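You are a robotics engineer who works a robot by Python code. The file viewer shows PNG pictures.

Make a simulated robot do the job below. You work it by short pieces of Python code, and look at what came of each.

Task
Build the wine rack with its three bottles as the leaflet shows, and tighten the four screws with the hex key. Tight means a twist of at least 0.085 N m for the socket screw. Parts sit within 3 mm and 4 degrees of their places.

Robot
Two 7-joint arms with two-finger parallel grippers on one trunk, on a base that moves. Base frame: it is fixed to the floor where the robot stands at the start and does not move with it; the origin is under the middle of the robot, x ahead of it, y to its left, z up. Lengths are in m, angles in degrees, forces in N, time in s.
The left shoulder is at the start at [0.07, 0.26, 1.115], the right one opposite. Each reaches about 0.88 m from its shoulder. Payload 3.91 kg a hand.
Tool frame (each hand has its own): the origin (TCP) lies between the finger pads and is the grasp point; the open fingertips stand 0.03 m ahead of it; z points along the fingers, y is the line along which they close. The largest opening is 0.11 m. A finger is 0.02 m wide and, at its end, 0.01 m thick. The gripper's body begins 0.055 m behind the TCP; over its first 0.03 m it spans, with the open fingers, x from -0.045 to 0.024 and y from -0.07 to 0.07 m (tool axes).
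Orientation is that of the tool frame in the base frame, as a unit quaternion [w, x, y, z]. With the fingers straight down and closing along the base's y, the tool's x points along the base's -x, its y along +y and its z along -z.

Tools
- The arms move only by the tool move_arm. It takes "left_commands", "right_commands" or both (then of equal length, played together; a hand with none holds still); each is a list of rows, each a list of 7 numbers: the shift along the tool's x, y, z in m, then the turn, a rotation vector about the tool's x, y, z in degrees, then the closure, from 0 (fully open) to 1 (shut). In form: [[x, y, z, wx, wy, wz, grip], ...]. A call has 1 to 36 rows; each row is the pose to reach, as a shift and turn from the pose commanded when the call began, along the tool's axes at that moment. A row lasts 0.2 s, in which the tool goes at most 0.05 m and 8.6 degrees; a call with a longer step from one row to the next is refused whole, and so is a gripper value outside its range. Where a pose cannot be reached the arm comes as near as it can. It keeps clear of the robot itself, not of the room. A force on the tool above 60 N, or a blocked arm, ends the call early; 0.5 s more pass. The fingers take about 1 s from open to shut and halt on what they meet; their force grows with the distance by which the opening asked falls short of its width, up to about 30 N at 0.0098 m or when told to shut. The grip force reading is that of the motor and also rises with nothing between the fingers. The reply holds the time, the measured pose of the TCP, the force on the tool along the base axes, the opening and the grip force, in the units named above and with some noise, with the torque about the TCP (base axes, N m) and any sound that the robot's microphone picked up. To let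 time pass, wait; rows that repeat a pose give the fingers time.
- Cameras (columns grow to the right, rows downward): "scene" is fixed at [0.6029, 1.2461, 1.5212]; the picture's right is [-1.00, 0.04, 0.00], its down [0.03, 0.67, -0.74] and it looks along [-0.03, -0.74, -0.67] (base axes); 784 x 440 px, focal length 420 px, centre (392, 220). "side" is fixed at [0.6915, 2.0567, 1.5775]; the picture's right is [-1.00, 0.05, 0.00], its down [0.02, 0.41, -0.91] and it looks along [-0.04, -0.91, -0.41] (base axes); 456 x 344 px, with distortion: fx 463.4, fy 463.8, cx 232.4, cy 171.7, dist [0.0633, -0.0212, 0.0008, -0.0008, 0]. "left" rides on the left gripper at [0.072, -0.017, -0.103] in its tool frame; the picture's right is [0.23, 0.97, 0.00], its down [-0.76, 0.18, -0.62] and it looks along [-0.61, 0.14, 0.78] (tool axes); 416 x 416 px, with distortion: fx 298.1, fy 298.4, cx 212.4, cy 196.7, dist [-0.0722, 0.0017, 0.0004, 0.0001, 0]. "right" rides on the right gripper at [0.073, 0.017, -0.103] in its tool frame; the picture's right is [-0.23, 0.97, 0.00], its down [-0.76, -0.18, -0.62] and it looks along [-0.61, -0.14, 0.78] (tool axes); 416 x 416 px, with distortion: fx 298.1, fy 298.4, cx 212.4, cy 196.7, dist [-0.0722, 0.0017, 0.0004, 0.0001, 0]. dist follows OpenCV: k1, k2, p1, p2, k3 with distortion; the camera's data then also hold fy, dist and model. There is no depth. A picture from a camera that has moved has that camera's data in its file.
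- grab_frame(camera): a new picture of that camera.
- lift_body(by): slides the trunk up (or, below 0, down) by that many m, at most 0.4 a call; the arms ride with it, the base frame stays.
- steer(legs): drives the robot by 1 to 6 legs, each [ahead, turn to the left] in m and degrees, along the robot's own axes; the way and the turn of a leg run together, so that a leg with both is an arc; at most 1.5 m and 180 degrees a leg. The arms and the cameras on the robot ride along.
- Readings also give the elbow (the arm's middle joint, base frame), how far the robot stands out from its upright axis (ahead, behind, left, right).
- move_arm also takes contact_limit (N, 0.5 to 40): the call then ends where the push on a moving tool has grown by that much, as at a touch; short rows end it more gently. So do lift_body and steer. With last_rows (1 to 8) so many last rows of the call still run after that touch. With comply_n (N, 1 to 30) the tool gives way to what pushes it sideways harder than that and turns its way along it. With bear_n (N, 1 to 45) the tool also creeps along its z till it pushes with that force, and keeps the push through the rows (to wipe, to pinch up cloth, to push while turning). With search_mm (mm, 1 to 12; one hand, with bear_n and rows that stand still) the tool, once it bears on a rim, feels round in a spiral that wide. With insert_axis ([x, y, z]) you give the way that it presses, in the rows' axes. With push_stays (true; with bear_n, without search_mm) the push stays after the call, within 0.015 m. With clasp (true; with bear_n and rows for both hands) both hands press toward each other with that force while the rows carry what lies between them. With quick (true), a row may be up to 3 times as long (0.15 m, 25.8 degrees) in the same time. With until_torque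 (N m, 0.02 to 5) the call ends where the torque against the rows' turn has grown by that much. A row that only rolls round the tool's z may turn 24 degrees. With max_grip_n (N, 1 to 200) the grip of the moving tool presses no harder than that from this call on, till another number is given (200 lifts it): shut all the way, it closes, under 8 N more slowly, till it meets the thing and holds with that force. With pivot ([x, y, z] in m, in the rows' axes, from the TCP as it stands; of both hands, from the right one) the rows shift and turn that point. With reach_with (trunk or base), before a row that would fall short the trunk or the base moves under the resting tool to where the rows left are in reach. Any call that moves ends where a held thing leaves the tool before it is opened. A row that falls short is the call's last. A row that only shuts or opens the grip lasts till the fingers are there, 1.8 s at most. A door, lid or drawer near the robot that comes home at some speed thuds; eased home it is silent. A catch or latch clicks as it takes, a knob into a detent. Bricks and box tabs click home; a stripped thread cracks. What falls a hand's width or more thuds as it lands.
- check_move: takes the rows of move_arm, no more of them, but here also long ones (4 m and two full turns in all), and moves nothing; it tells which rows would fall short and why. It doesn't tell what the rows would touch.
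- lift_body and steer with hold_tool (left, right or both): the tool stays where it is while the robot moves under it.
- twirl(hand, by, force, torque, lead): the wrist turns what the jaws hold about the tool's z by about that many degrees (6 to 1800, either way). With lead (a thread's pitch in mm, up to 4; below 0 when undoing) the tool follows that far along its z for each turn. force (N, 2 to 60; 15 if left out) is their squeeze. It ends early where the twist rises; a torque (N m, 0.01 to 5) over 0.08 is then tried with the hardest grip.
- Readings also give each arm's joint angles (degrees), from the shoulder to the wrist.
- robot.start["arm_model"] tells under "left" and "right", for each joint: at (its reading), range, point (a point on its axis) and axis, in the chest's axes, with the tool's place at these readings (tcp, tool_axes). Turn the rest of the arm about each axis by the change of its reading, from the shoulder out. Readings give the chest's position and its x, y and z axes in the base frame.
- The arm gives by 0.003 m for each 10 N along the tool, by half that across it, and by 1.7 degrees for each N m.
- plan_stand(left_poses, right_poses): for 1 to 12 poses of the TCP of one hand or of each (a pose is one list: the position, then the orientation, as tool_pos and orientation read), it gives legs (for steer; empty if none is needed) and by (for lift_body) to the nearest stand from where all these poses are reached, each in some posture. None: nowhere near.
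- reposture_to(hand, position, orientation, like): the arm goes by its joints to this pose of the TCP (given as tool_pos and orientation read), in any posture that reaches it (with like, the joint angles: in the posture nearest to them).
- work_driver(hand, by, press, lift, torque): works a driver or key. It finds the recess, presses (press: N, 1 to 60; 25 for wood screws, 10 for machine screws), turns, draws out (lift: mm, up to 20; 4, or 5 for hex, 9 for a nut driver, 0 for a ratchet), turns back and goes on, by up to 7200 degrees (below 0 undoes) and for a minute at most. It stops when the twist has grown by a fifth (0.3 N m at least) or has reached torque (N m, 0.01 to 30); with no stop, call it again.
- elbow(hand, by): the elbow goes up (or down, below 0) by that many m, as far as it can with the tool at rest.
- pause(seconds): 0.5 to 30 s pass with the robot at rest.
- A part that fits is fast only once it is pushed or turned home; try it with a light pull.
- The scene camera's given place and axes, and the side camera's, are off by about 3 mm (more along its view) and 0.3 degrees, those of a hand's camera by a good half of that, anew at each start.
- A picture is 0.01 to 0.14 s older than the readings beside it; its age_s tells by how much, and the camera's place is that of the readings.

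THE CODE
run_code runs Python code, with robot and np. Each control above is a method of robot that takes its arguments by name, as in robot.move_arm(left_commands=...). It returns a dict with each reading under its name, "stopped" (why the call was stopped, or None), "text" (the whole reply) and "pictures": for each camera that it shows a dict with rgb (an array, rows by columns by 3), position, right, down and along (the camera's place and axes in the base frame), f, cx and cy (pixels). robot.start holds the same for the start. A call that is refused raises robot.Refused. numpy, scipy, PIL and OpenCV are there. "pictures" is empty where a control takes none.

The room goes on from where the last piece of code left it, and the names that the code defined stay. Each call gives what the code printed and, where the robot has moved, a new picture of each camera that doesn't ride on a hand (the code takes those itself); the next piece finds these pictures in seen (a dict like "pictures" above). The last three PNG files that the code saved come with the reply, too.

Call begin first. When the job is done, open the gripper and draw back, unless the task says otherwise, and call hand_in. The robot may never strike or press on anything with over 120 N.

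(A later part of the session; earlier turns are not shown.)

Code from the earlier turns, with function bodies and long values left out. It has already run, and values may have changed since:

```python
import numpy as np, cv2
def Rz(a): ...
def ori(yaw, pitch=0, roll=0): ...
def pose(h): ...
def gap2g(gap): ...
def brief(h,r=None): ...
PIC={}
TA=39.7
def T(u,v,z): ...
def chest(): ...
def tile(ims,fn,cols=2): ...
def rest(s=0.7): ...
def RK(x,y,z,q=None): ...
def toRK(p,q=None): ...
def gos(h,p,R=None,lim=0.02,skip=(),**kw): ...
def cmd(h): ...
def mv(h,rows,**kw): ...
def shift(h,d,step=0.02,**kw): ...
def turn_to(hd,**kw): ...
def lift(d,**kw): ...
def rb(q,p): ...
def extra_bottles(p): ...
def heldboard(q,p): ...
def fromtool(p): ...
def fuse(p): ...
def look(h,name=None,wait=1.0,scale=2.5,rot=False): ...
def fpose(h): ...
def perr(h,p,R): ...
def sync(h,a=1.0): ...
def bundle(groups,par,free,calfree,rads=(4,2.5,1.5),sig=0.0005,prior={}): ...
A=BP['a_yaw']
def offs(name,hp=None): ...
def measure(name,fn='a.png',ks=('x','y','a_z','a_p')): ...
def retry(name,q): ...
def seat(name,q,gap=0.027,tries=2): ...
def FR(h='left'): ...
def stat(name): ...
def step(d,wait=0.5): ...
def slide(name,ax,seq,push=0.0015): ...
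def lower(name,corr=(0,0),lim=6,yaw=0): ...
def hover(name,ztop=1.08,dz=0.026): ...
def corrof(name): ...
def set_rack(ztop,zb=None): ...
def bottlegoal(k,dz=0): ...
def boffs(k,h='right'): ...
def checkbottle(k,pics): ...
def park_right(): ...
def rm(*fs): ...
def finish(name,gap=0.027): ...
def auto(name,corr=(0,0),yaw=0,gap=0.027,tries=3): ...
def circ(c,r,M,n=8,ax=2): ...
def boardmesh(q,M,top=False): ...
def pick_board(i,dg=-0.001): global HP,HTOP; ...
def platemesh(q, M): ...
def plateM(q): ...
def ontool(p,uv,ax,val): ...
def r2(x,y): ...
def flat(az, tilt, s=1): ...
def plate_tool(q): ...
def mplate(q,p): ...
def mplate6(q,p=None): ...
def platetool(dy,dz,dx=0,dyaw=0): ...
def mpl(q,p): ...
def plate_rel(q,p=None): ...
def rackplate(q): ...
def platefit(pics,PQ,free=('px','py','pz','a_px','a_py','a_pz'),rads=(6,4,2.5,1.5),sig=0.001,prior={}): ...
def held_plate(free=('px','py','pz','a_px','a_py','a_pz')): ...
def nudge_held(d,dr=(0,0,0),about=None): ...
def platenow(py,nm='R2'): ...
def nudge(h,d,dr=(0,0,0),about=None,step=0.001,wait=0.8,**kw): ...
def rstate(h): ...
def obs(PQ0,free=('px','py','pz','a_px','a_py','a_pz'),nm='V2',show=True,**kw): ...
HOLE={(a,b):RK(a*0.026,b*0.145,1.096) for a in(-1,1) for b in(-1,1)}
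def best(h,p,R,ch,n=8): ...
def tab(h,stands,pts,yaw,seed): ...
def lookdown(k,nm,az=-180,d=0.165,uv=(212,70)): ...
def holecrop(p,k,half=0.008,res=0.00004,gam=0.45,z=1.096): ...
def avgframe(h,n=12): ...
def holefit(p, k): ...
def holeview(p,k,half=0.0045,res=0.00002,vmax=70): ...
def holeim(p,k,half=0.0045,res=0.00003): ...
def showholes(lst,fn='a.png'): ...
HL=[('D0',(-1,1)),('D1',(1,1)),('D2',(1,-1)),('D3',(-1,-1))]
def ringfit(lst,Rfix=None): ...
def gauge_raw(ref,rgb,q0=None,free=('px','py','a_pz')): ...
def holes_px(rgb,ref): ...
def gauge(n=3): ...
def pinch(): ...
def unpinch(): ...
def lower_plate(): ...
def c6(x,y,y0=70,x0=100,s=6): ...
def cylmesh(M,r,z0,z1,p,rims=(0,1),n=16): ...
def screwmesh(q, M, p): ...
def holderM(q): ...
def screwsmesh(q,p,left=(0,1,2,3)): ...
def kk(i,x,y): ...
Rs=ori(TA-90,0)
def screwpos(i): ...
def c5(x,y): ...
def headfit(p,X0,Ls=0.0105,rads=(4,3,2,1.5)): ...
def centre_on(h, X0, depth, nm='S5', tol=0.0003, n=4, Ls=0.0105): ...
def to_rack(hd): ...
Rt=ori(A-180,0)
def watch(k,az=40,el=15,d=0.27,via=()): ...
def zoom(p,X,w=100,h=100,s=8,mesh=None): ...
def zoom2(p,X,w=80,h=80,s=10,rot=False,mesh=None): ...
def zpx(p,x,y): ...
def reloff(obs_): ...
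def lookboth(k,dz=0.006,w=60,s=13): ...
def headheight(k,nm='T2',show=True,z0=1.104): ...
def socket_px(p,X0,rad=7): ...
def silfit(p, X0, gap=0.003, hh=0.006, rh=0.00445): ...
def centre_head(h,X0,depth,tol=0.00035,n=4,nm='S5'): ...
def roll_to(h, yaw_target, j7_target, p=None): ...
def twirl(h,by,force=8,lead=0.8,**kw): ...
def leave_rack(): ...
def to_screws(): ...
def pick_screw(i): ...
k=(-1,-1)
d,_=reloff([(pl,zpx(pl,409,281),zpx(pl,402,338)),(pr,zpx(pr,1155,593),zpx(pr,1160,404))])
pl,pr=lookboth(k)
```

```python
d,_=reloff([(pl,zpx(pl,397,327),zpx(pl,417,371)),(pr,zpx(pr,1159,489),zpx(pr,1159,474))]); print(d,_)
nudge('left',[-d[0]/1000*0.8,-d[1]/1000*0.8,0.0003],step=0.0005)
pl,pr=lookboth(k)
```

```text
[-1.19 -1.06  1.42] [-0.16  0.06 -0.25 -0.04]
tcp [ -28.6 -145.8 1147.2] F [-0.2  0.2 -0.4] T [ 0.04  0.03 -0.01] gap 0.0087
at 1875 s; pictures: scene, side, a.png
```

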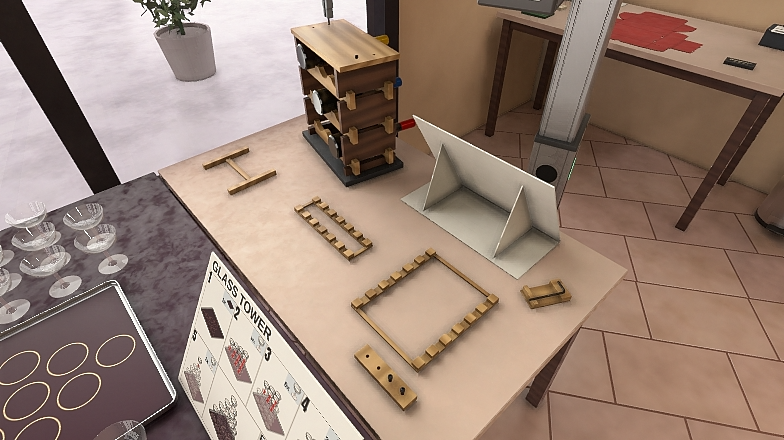

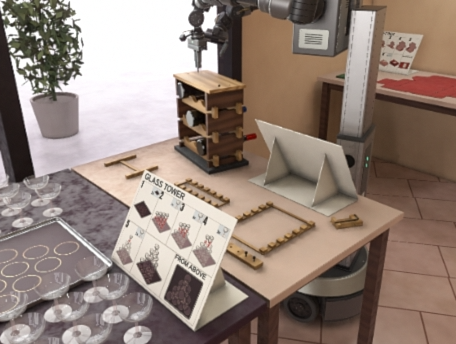

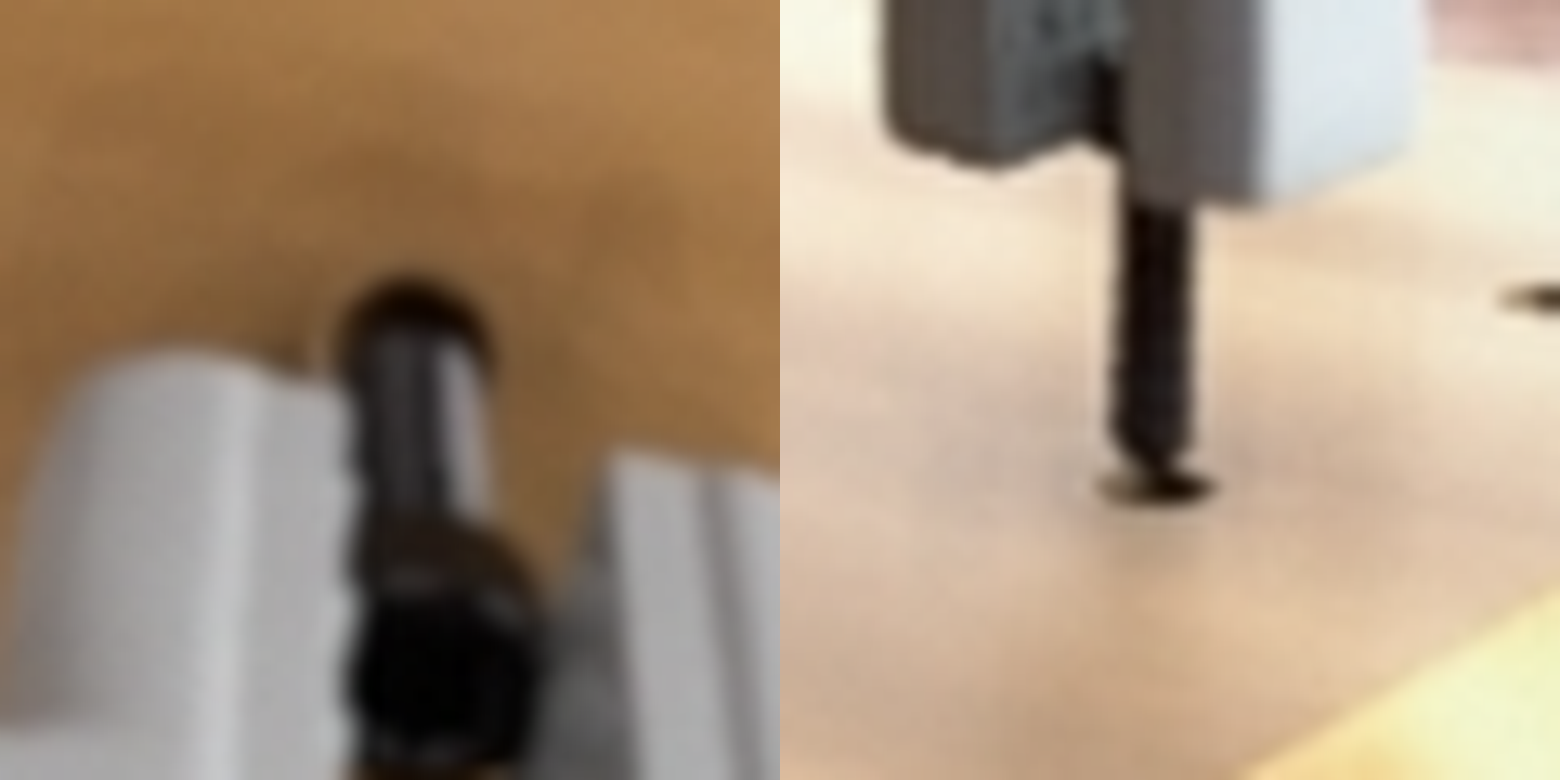

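```python
def insert_screw():
    z0=pose('left')[0][2]
    r=shift('left',[0,0,-0.007],step=0.0007,quiet=True,contact_limit=3); rest(0.5); print(r['stopped'],toRK(pose('left')[0]),FR())
    if not r['stopped']:
        r=shift('left',[0,0,1.1275-pose('left')[0][2]],step=0.0007,quiet=True,contact_limit=3); rest(0.5); print(r['stopped'],toRK(pose('left')[0]),FR())
insert_screw(); pl,pr=lookboth(k)
```

```text
None [-0.0281 -0.1453  1.1407] (array([ 0.2002,  0.5744, -0.4   ]), array([-0.0167,  0.0319, -0.02  ]))
left p [ 0.745  -0.1423  1.1296] z [ 0.002 -0.001 -1.   ] yaw -151.5 F [-0.2, -0.1, 1.6] T [0.02, 0.04, 0.01] gap 0.0086 17.0 q [97.7, -1.0, -117.9, 56.8, -70.0, 21.5, 29.2] stop stopped in row 17 (left hand): the force on the tool changed by as much as was asked; the commanded pose now lies on the row's line, as far along as the tool got t 1881.6
stopped in row 17 (left hand): the force on the tool changed by as much as was asked; the commanded pose now lies on the row's line, as far along as the tool got [-0.0287 -0.146   1.1296] (array([0.7184, 0.063 , 0.4   ]), array([ 0.0223, -0.0008,  0.01  ]))
tcp [ -29.2 -145.6 1129.8] F [ 0.2 -0.8  0.9] T [ 0.03 -0.04  0.01] gap 0.0086
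at 1883 s; pictures: scene, side, a.png
```

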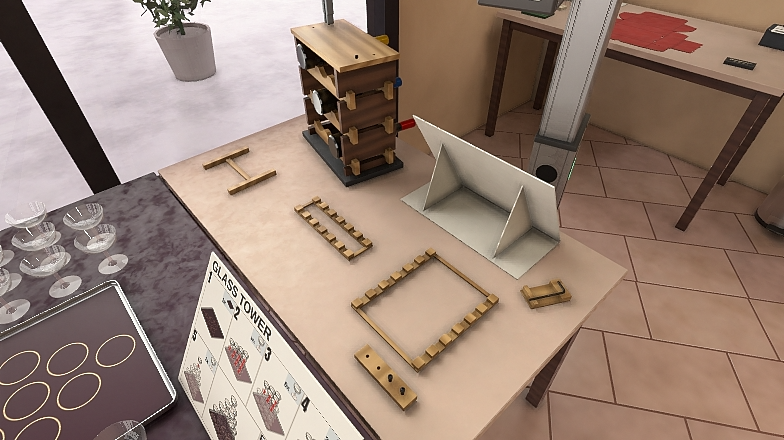

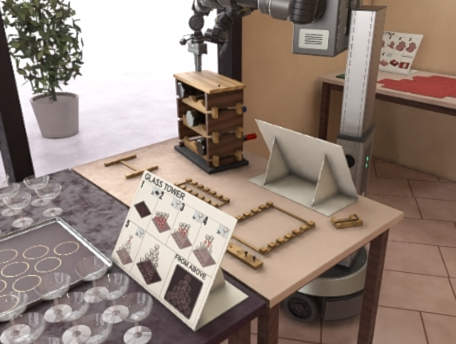

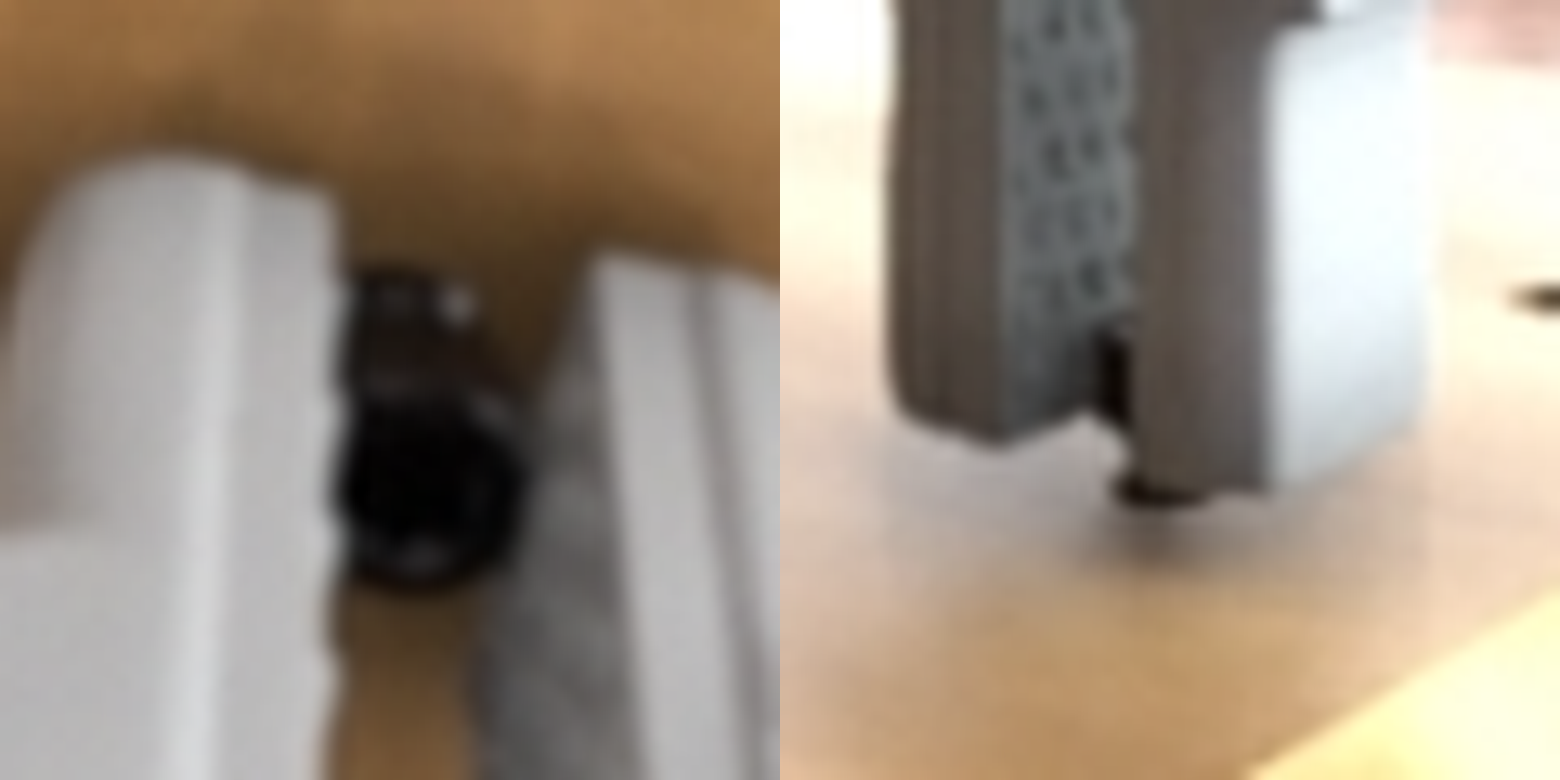

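```python
def start_screw(k):
    nudge('left',[0,0,-0.0003],wait=0.5); print(FR())
    twirl('left',360,force=10)
    nudge('left',[0,0,max(0.0005,1.1302-pose('left')[0][2])],wait=0.5)
    twirl('left',720)
    nudge('left',[0,0,0.022],step=0.004)
    pr=headheight(k,'T4',show=False); pl=look('left','T0',scale=0,wait=0)
    tile([zoom2(pl,HOLE[k]+[0,0,0.004],60,60,13),zoom2(pr,HOLE[k]+[0,0,0.004],30,30,26,True)],'a.png')
start_screw(k)
```

```text
(array([0.0562, 0.3112, 0.2   ]), array([0.0008, 0.0223, 0.01  ]))
fingers rolled: 360.0 | strokes: 3 | stopped: None
left p [ 0.7452 -0.1408  1.1287] z [-0.004 -0.001 -1.   ] yaw 28.6 F [-0.2, -0.8, 0.4] T [-0.02, -0.02, -0.02] gap 0.016 0.0 q [104.8, -4.2, -137.9, 64.5, -49.0, 33.2, -135.7] stop None t 1900.4
fingers rolled: 720.0 | strokes: 5 | stopped: None
left p [ 0.7448 -0.1431  1.1288] z [-0.008  0.    -1.   ] yaw 27.9 F [0.3, -0.4, 0.1] T [0.02, -0.02, 0.0] gap 0.016 0.1 q [102.0, -2.8, -129.4, 60.7, -59.1, 29.6, -143.7] stop None t 1945.5
at 1949 s; pictures: scene, side, a.png
```

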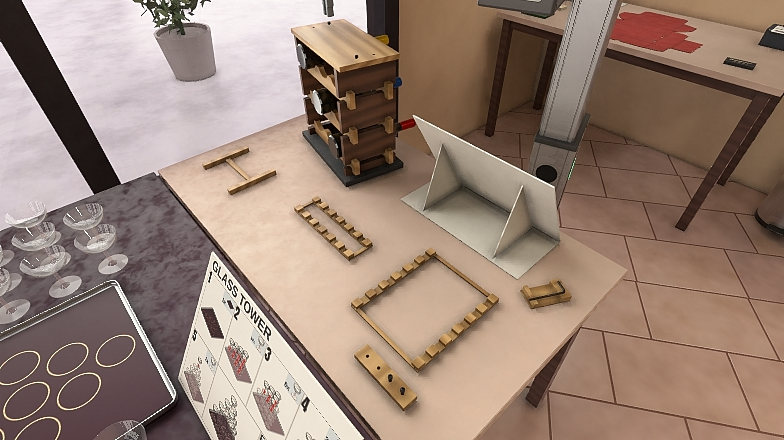

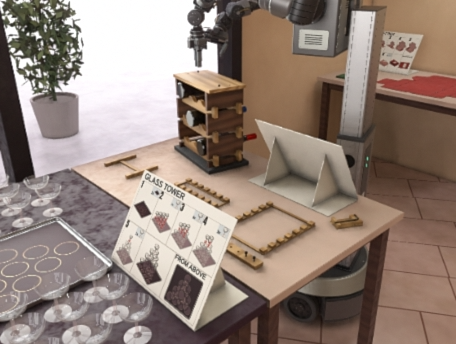

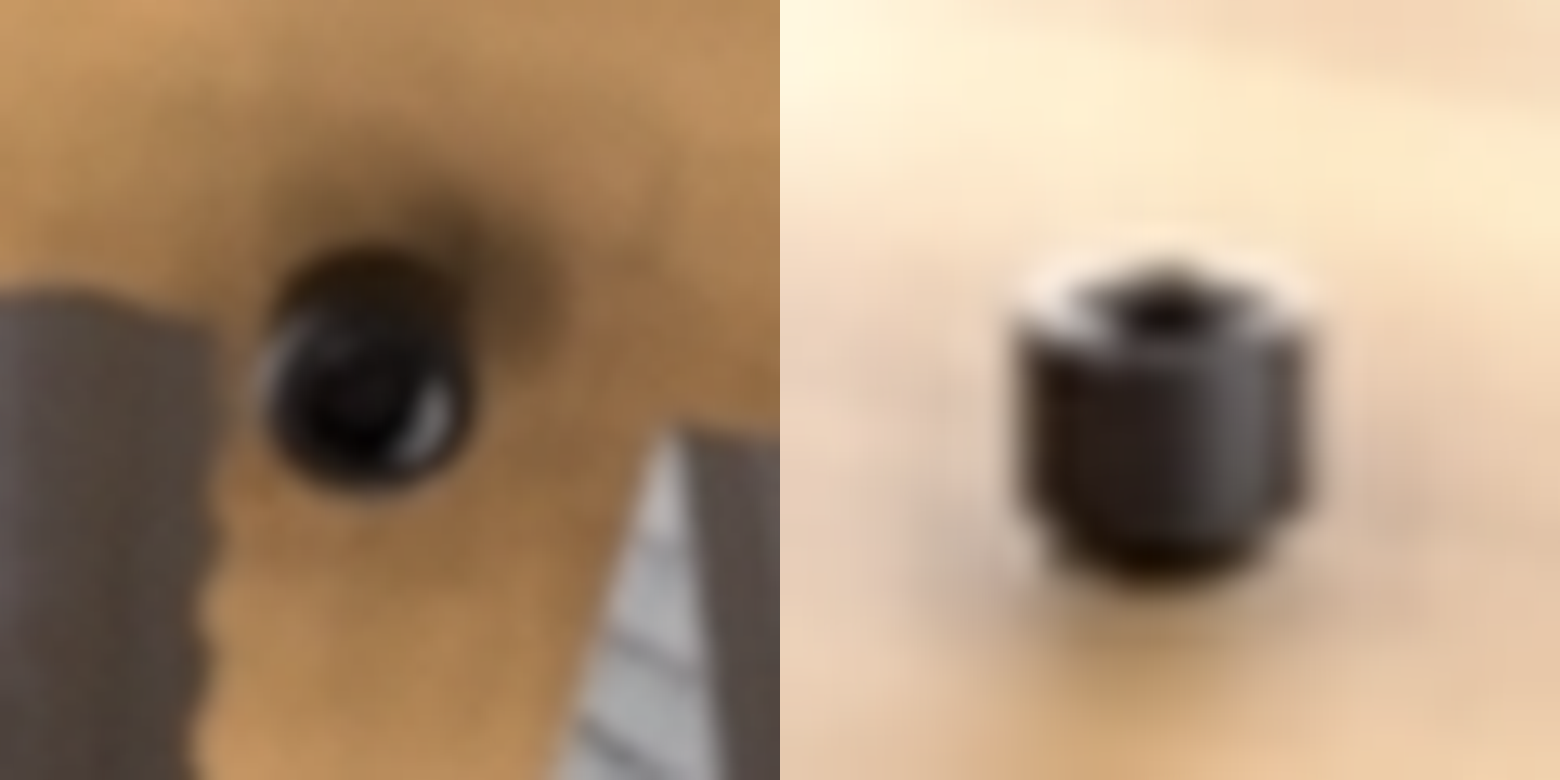

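```python
leave_rack(); to_screws(); pick_screw(2)
```

```text
base [  0.195  -0.016 -45.   ] None
chest z 1.251 None
head in tool [-1.97 -2.21 41.19]
head in tool [ 0.88  1.25 35.05]
head in tool [ 0.83  1.06 34.9 ]
head in tool [ 0.49  0.75 23.76]
head in tool [ 0.48  0.71 23.81]
head in tool [ 0.67  0.53 24.3 ]
left p [0.5936 0.8462 0.7767] z [ 0.004  0.005 -1.   ] yaw -50.6 F [0.3, 0.2, 0.1] T [0.04, -0.01, 0.04] gap 0.0081 18.4 q [68.4, 66.5, -123.2, 41.8, -42.7, 29.3, 36.1] stop None t 1985.8
None
left p [0.5921 0.8468 0.8325] z [-0.003 -0.005 -1.   ] yaw -50.6 F [-0.3, 0.7, 0.0] T [0.01, -0.01, 0.0] gap 0.0081 18.5 q [80.4, 71.7, -123.6, 48.1, -53.9, 24.6, 30.4] stop None t 1989.8
at 1991 s; pictures: scene, side, a.png
```

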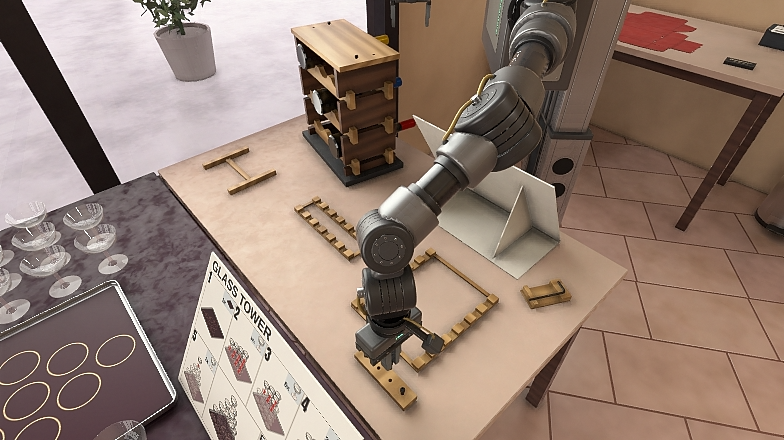

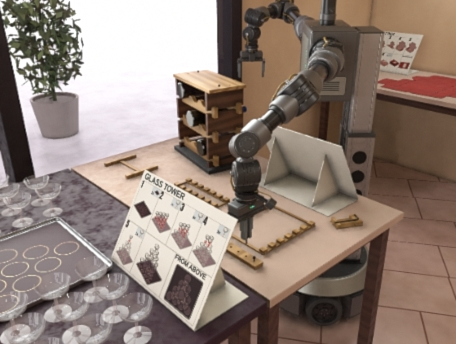

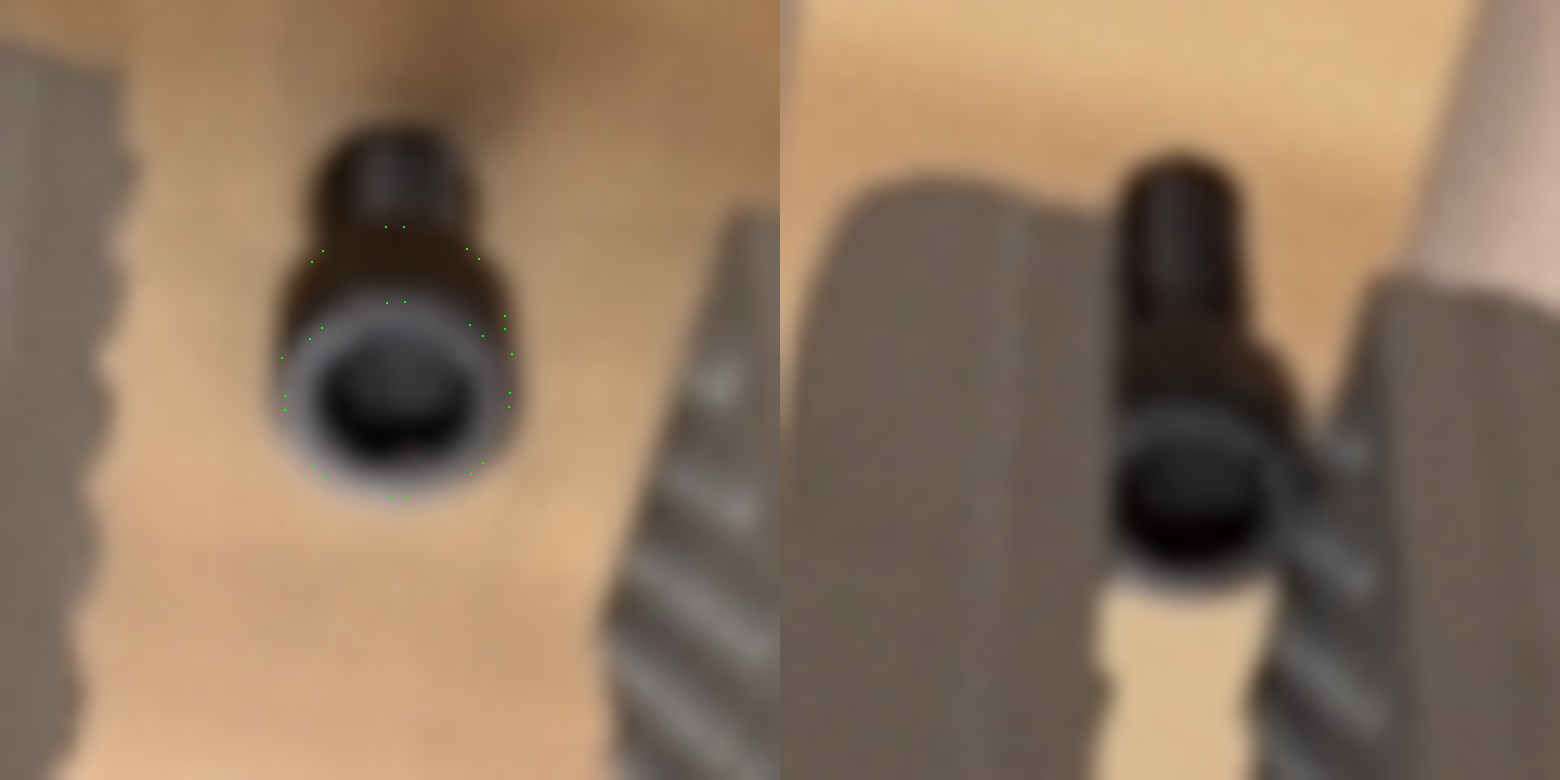

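```python
to_rack(-71)
k=(1,-1)
gos('left',HOLE[k]+[0,0,0.06],Rt,via=[(RK(0.15,0.05,1.19),Rt),(HOLE[k]+[0,0,0.08],Rt)],quiet=True,lim=0.01,step=0.025); rest(); brief('left')
watch(k,az=40)
pl,pr=lookboth(k,dz=0.012)
```

```text
chest z 1.4232 None
base [  0.196  -0.014 -70.8  ] None
left p [0.7932 0.2662 1.1876] z [ 0.003 -0.003 -1.   ] yaw -145.8 F [0.5, 1.0, -0.7] T [-0.04, -0.02, 0.0] gap 0.0081 18.4 q [115.8, 61.0, -121.9, 107.6, -77.5, 8.8, 19.4] stop None t 2001.1
left p [ 0.7907 -0.1155  1.1569] z [ 0.002 -0.001 -1.   ] yaw -151.5 F [0.0, -0.2, -0.3] T [0.02, 0.05, 0.0] gap 0.0081 18.2 q [99.2, 1.6, -120.2, 51.6, -71.2, 25.5, 21.5] stop None t 2006.2
right p [ 0.7435 -0.236   1.1887] z [ 0.297  0.791 -0.535] yaw 76.4 F [0.2, 0.3, 0.5] T [0.02, 0.04, -0.02] gap 0.1098 0.1 q [87.0, 6.5, -109.6, 39.7, -28.7, 60.0, 43.0] stop None t 2010.4
tcp [  23.4 -145.  1156.6] F [ 0.1  0.2 -0.2] T [0.02 0.01 0.01] gap 0.0081
at 2011 s; pictures: scene, side, a.png
```

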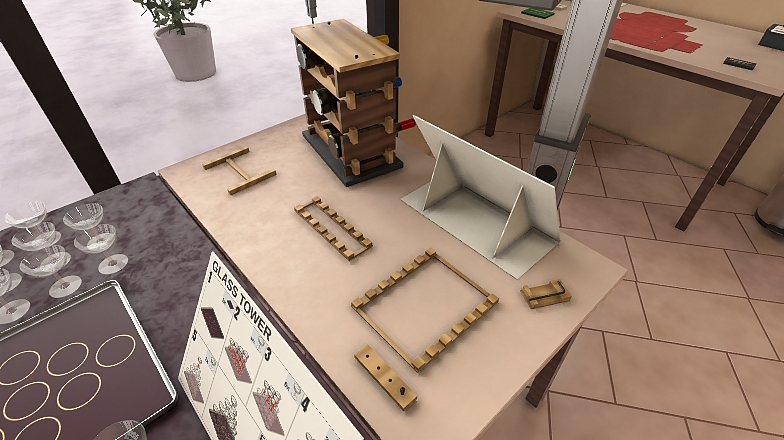

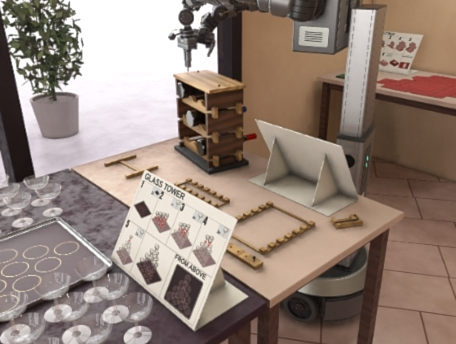

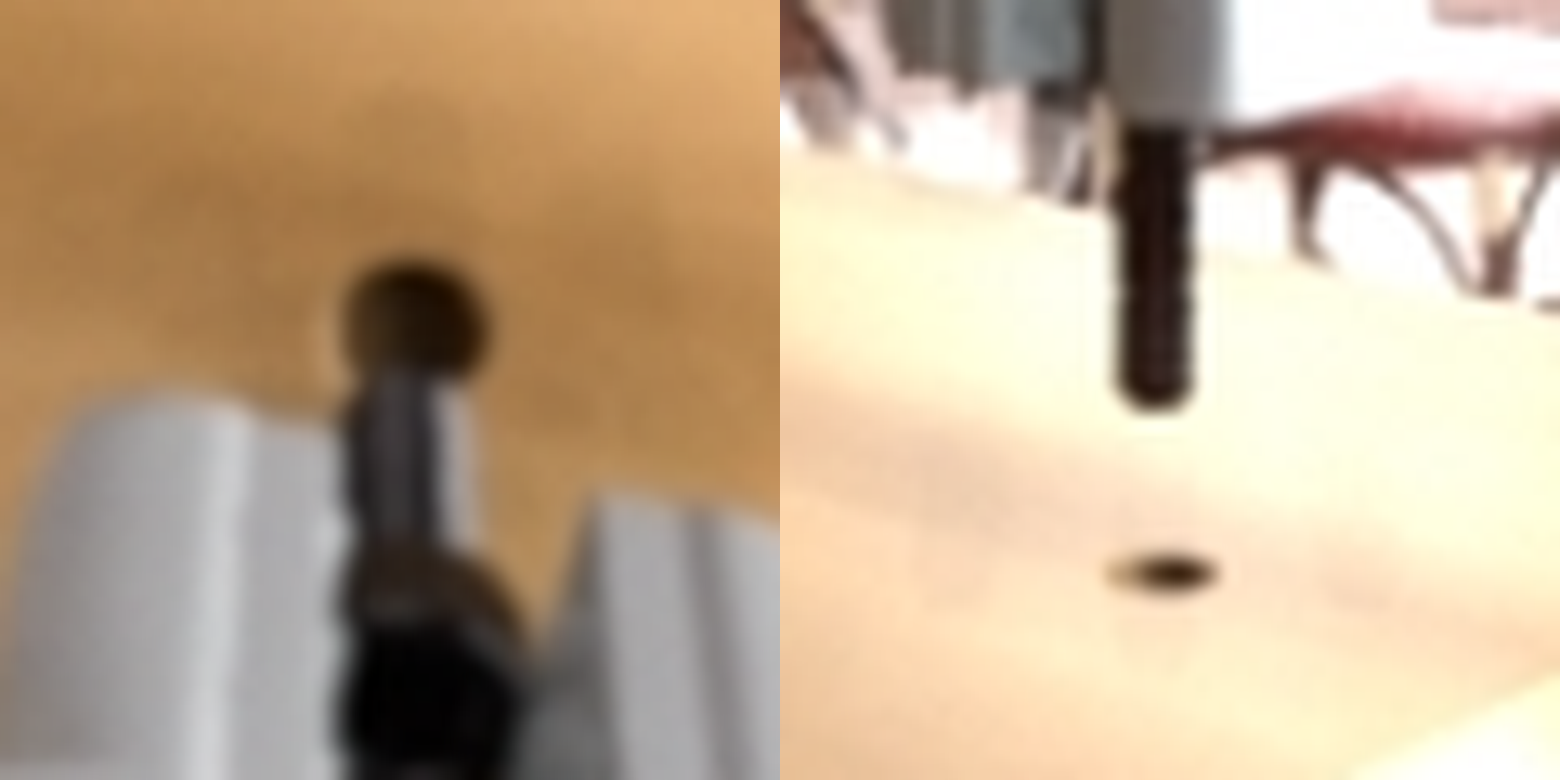

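```python
d,_=reloff([(pl,zpx(pl,414,324),zpx(pl,406,412)),(pr,zpx(pr,1161,573),zpx(pr,1155,402))]); print(d,_)
nudge('left',[-d[0]/1000*0.7,-d[1]/1000*0.7,-0.005],step=0.002,wait=0); nudge('left',[0,0,-(d[2]-8.0)/1000],step=0.001)
pl,pr=lookboth(k)
```

```text
[ 0.57  0.67 10.43] [-0.17  0.08 -0.28 -0.05]
tcp [  23.8 -145.6 1149.9] F [-0.5 -0.4 -0.4] T [ 0.   -0.01  0.  ] gap 0.0081
at 2014 s; pictures: scene, side, a.png
```

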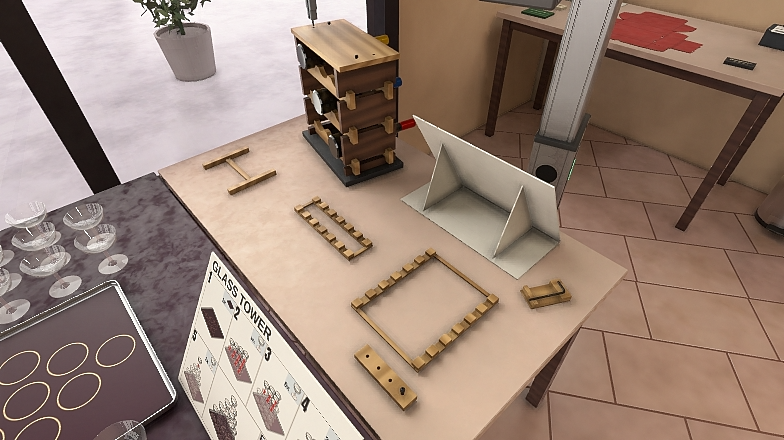

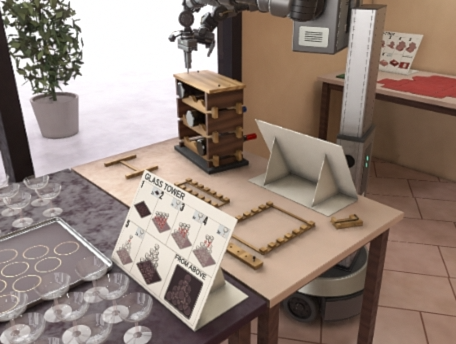

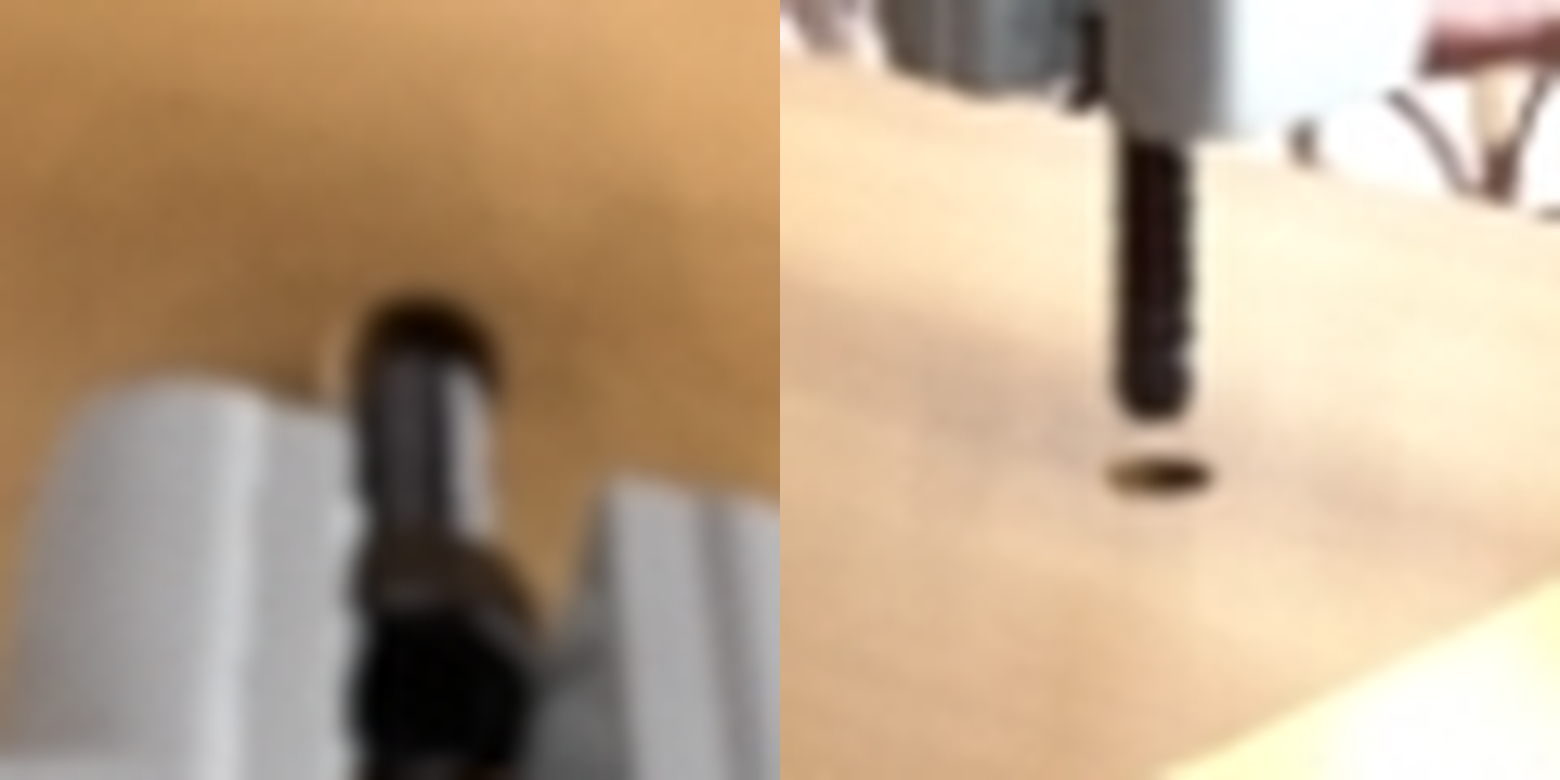

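```python
d,_=reloff([(pl,zpx(pl,426,365),zpx(pl,422,398)),(pr,zpx(pr,1158,477),zpx(pr,1153,411))]); print(d,_)
nudge('left',[-d[0]/1000*0.6,-d[1]/1000*0.6,-0.002],step=0.0007)
insert_screw(); pl,pr=lookboth(k)
```

```text
[0.25 0.36 3.97] [-0.15  0.07 -0.24 -0.04]
None [ 0.0243 -0.1478  1.142 ] (array([-0.0547,  0.9418,  0.1   ]), array([ 0.0391, -0.0328,  0.01  ]))
left p [ 0.7922 -0.1173  1.1302] z [ 0.    -0.002 -1.   ] yaw -151.5 F [0.6, 0.4, -1.9] T [0.05, 0.04, -0.01] gap 0.0081 18.2 q [96.3, 0.9, -120.9, 49.5, -69.4, 24.5, 21.1] stop stopped in row 15 (left hand): the force on the tool changed by as much as was asked; the commanded pose now lies on the row's line, as far along as the tool got t 2021.9
stopped in row 15 (left hand): the force on the tool changed by as much as was asked; the commanded pose now lies on the row's line, as far along as the tool got [ 0.0246 -0.1463  1.1302] (array([ 0.1822, -1.1255, -1.5   ]), array([-0.0223,  0.0008,  0.01  ]))
tcp [  24.5 -146.2 1130.4] F [-0.1 -1.6 -0.8] T [-0.04  0.02  0.  ] gap 0.0081
at 2023 s; pictures: scene, side, a.png
```

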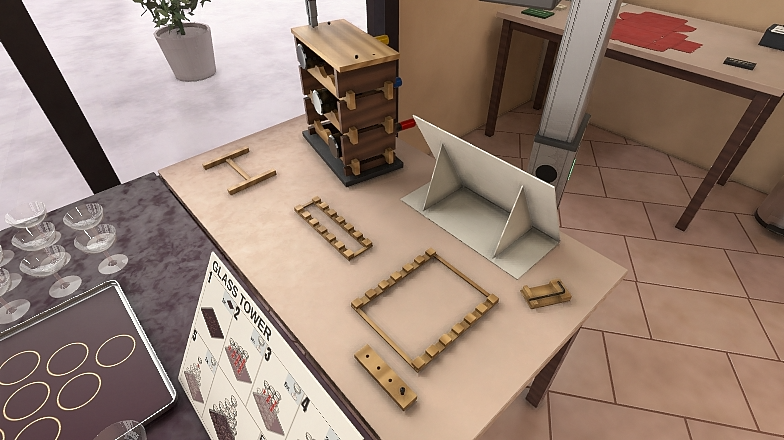

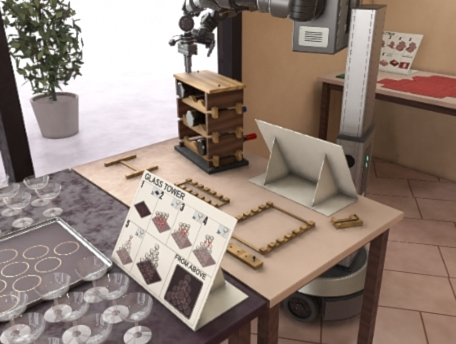

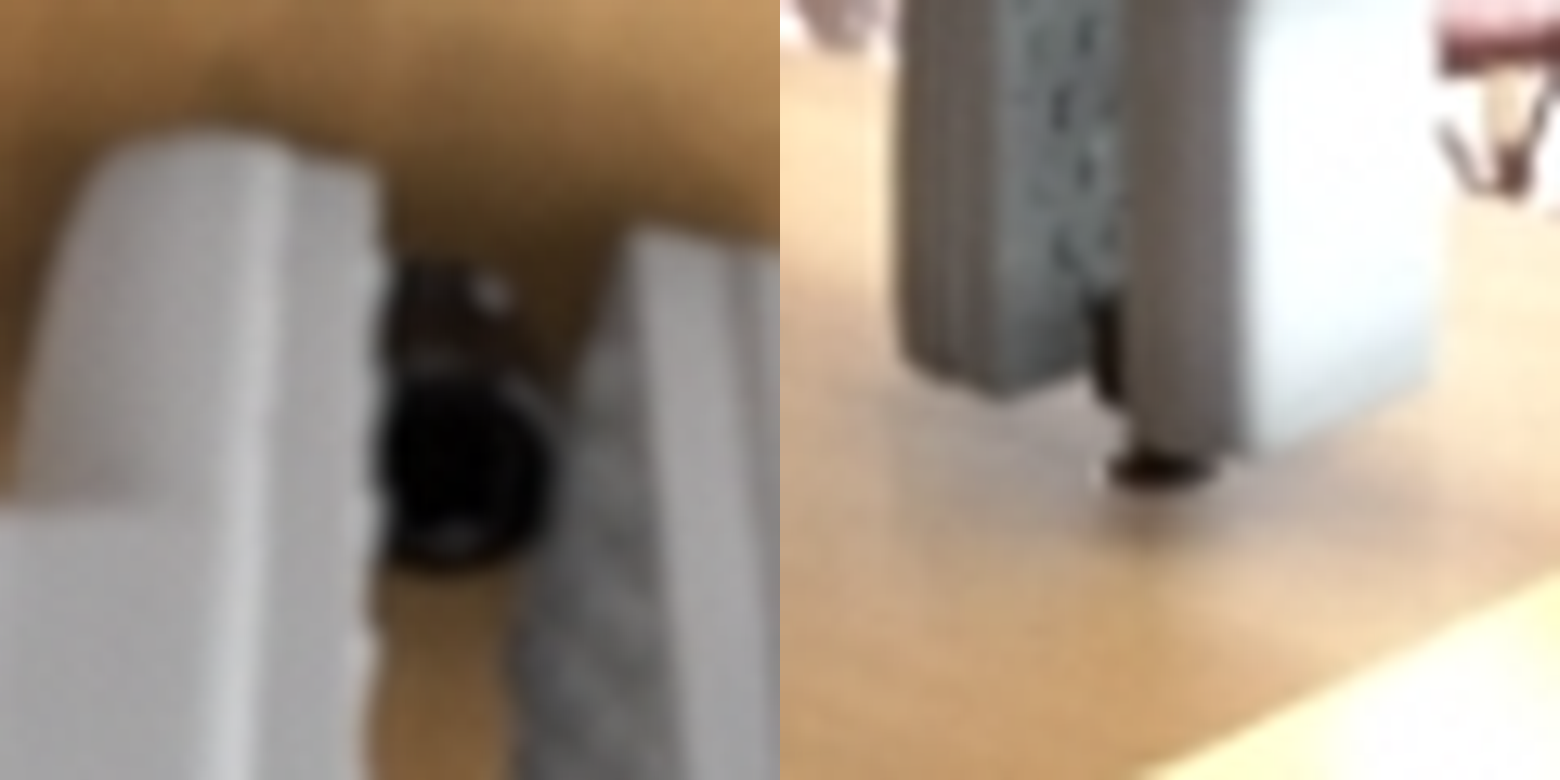

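```python
nudge('left',[0,-0.0002,-0.0003],wait=0.3)
start_screw(k)
```

```text
Traceback (most recent call last):
  File "code201", line 1, in <module>
    nudge('left',[0,-0.0002,-0.0003],wait=0.3)
    ~~~~~^^^^^^^^^^^^^^^^^^^^^^^^^^^^^^^^^^^^^
  File "code150", line 5, in nudge
    if wait: rest(wait)
             ~~~~^^^^^^
  File "code20", line 3, in rest
    return upd(robot.pause(seconds=s))
               ~~~~~~~~~~~^^^^^^^^^^^
Refused: 0.3 is not a number from 0.5 to 30
at 2023 s; pictures: scene, side
```

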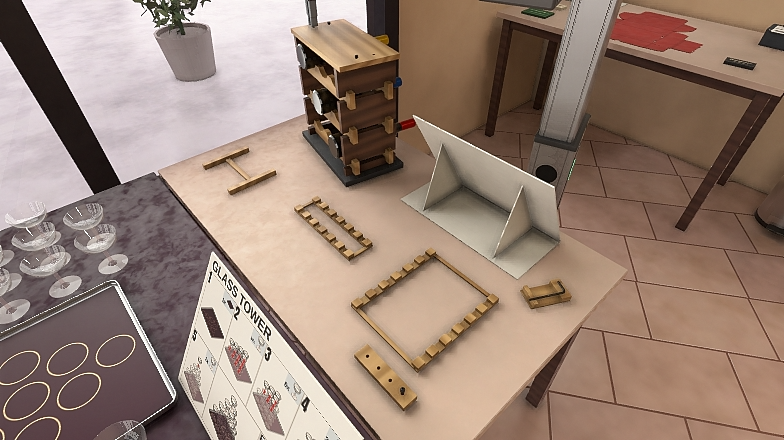

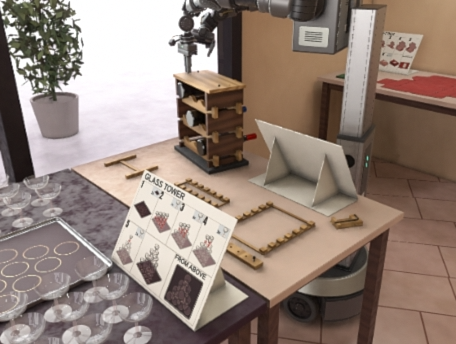

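```python
start_screw(k)
```

```text
(array([-0.9898, -0.1425,  0.7   ]), array([ 0.0526, -0.0288, -0.02  ]))
fingers rolled: 360.0 | strokes: 3 | stopped: None
left p [ 0.7921 -0.1181  1.1299] z [ 0.001  0.004 -1.   ] yaw 28.5 F [0.0, -0.8, -0.1] T [0.0, -0.03, -0.04] gap 0.0157 0.1 q [103.8, -2.7, -144.1, 59.1, -45.5, 37.7, -140.0] stop None t 2041.4
fingers rolled: 720.0 | strokes: 5 | stopped: None
left p [ 0.7906 -0.1182  1.1302] z [-0.002 -0.    -1.   ] yaw 28.0 F [-0.4, 0.4, -0.4] T [0.02, 0.04, 0.02] gap 0.0157 0.1 q [102.0, -1.4, -138.2, 57.2, -52.1, 34.9, -145.4] stop None t 2085.8
at 2089 s; pictures: scene, side, a.png
```

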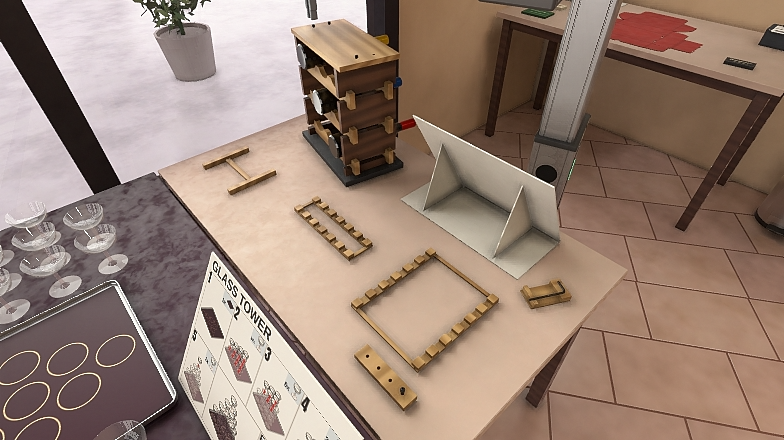

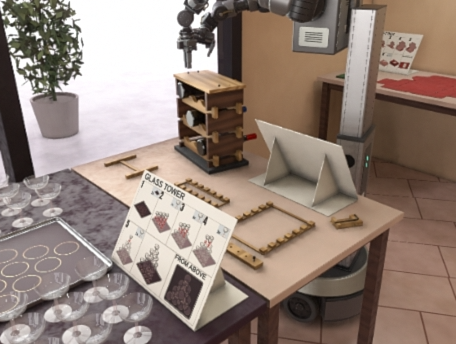

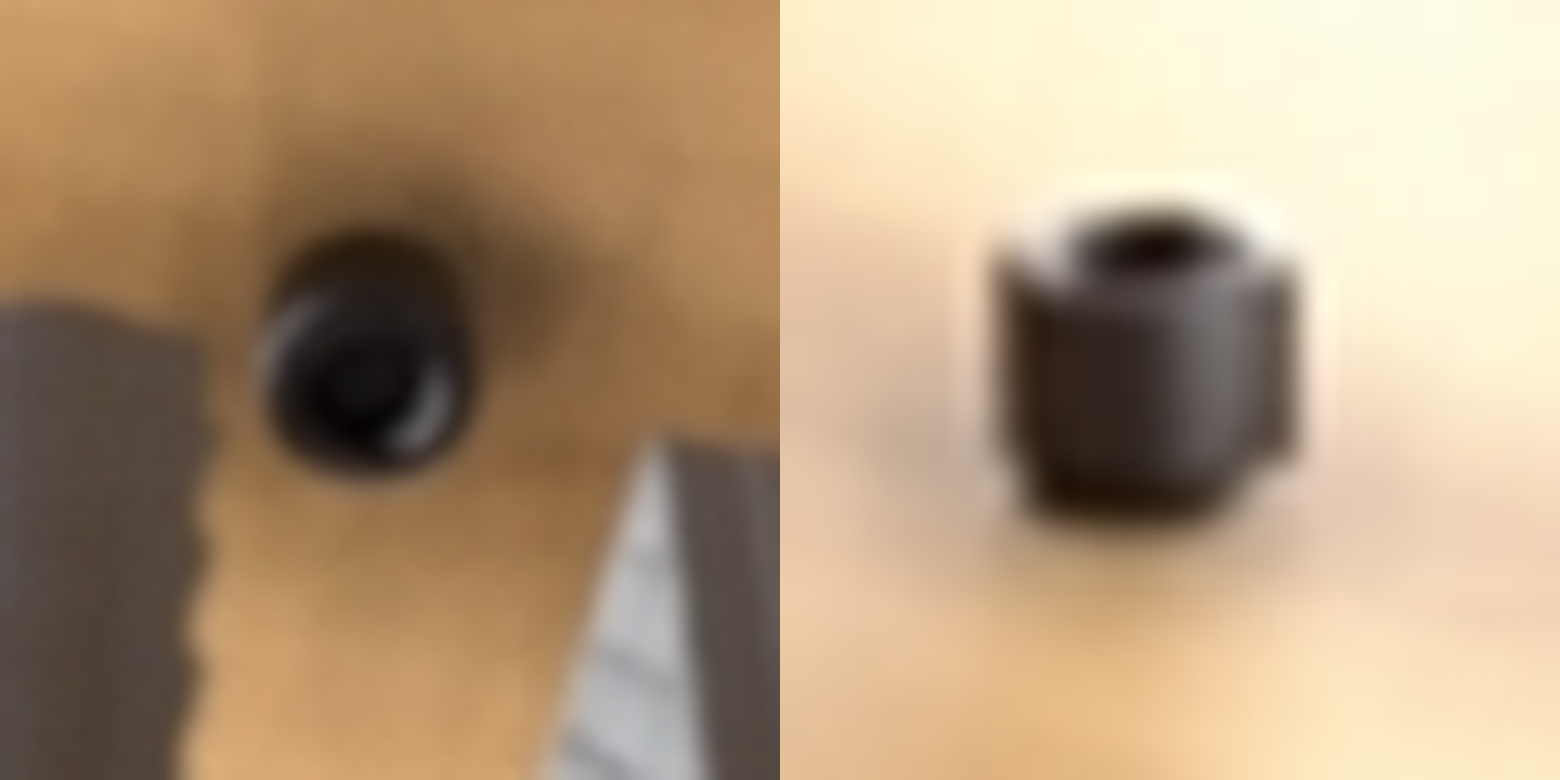

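```python
leave_rack(); to_screws(); pick_screw(3)
```

```text
base [  0.198  -0.015 -45.   ] None
chest z 1.2494 None
head in tool [-0.68  0.18 39.15]
head in tool [-0.56  1.19 35.76]
head in tool [-0.59  1.15 35.81]
head in tool [-0.32 -0.58 24.53]
head in tool [-0.25 -0.59 24.53]
head in tool [-0.99  0.11 24.55]
left p [0.571  0.8732 0.7757] z [-0.003 -0.005 -1.   ] yaw -50.7 F [-0.5, -0.4, 0.2] T [0.01, 0.0, 0.02] gap 0.0087 17.6 q [63.4, 65.6, -123.4, 33.7, -40.3, 36.5, 33.6] stop None t 2123.7
None
left p [0.5729 0.8717 0.8316] z [-0.001 -0.006 -1.   ] yaw -50.4 F [0.5, 0.4, -0.8] T [0.02, -0.02, 0.01] gap 0.0087 17.3 q [77.1, 71.9, -124.0, 43.0, -52.0, 28.9, 27.1] stop None t 2127.7
at 2129 s; pictures: scene, side, a.png
```

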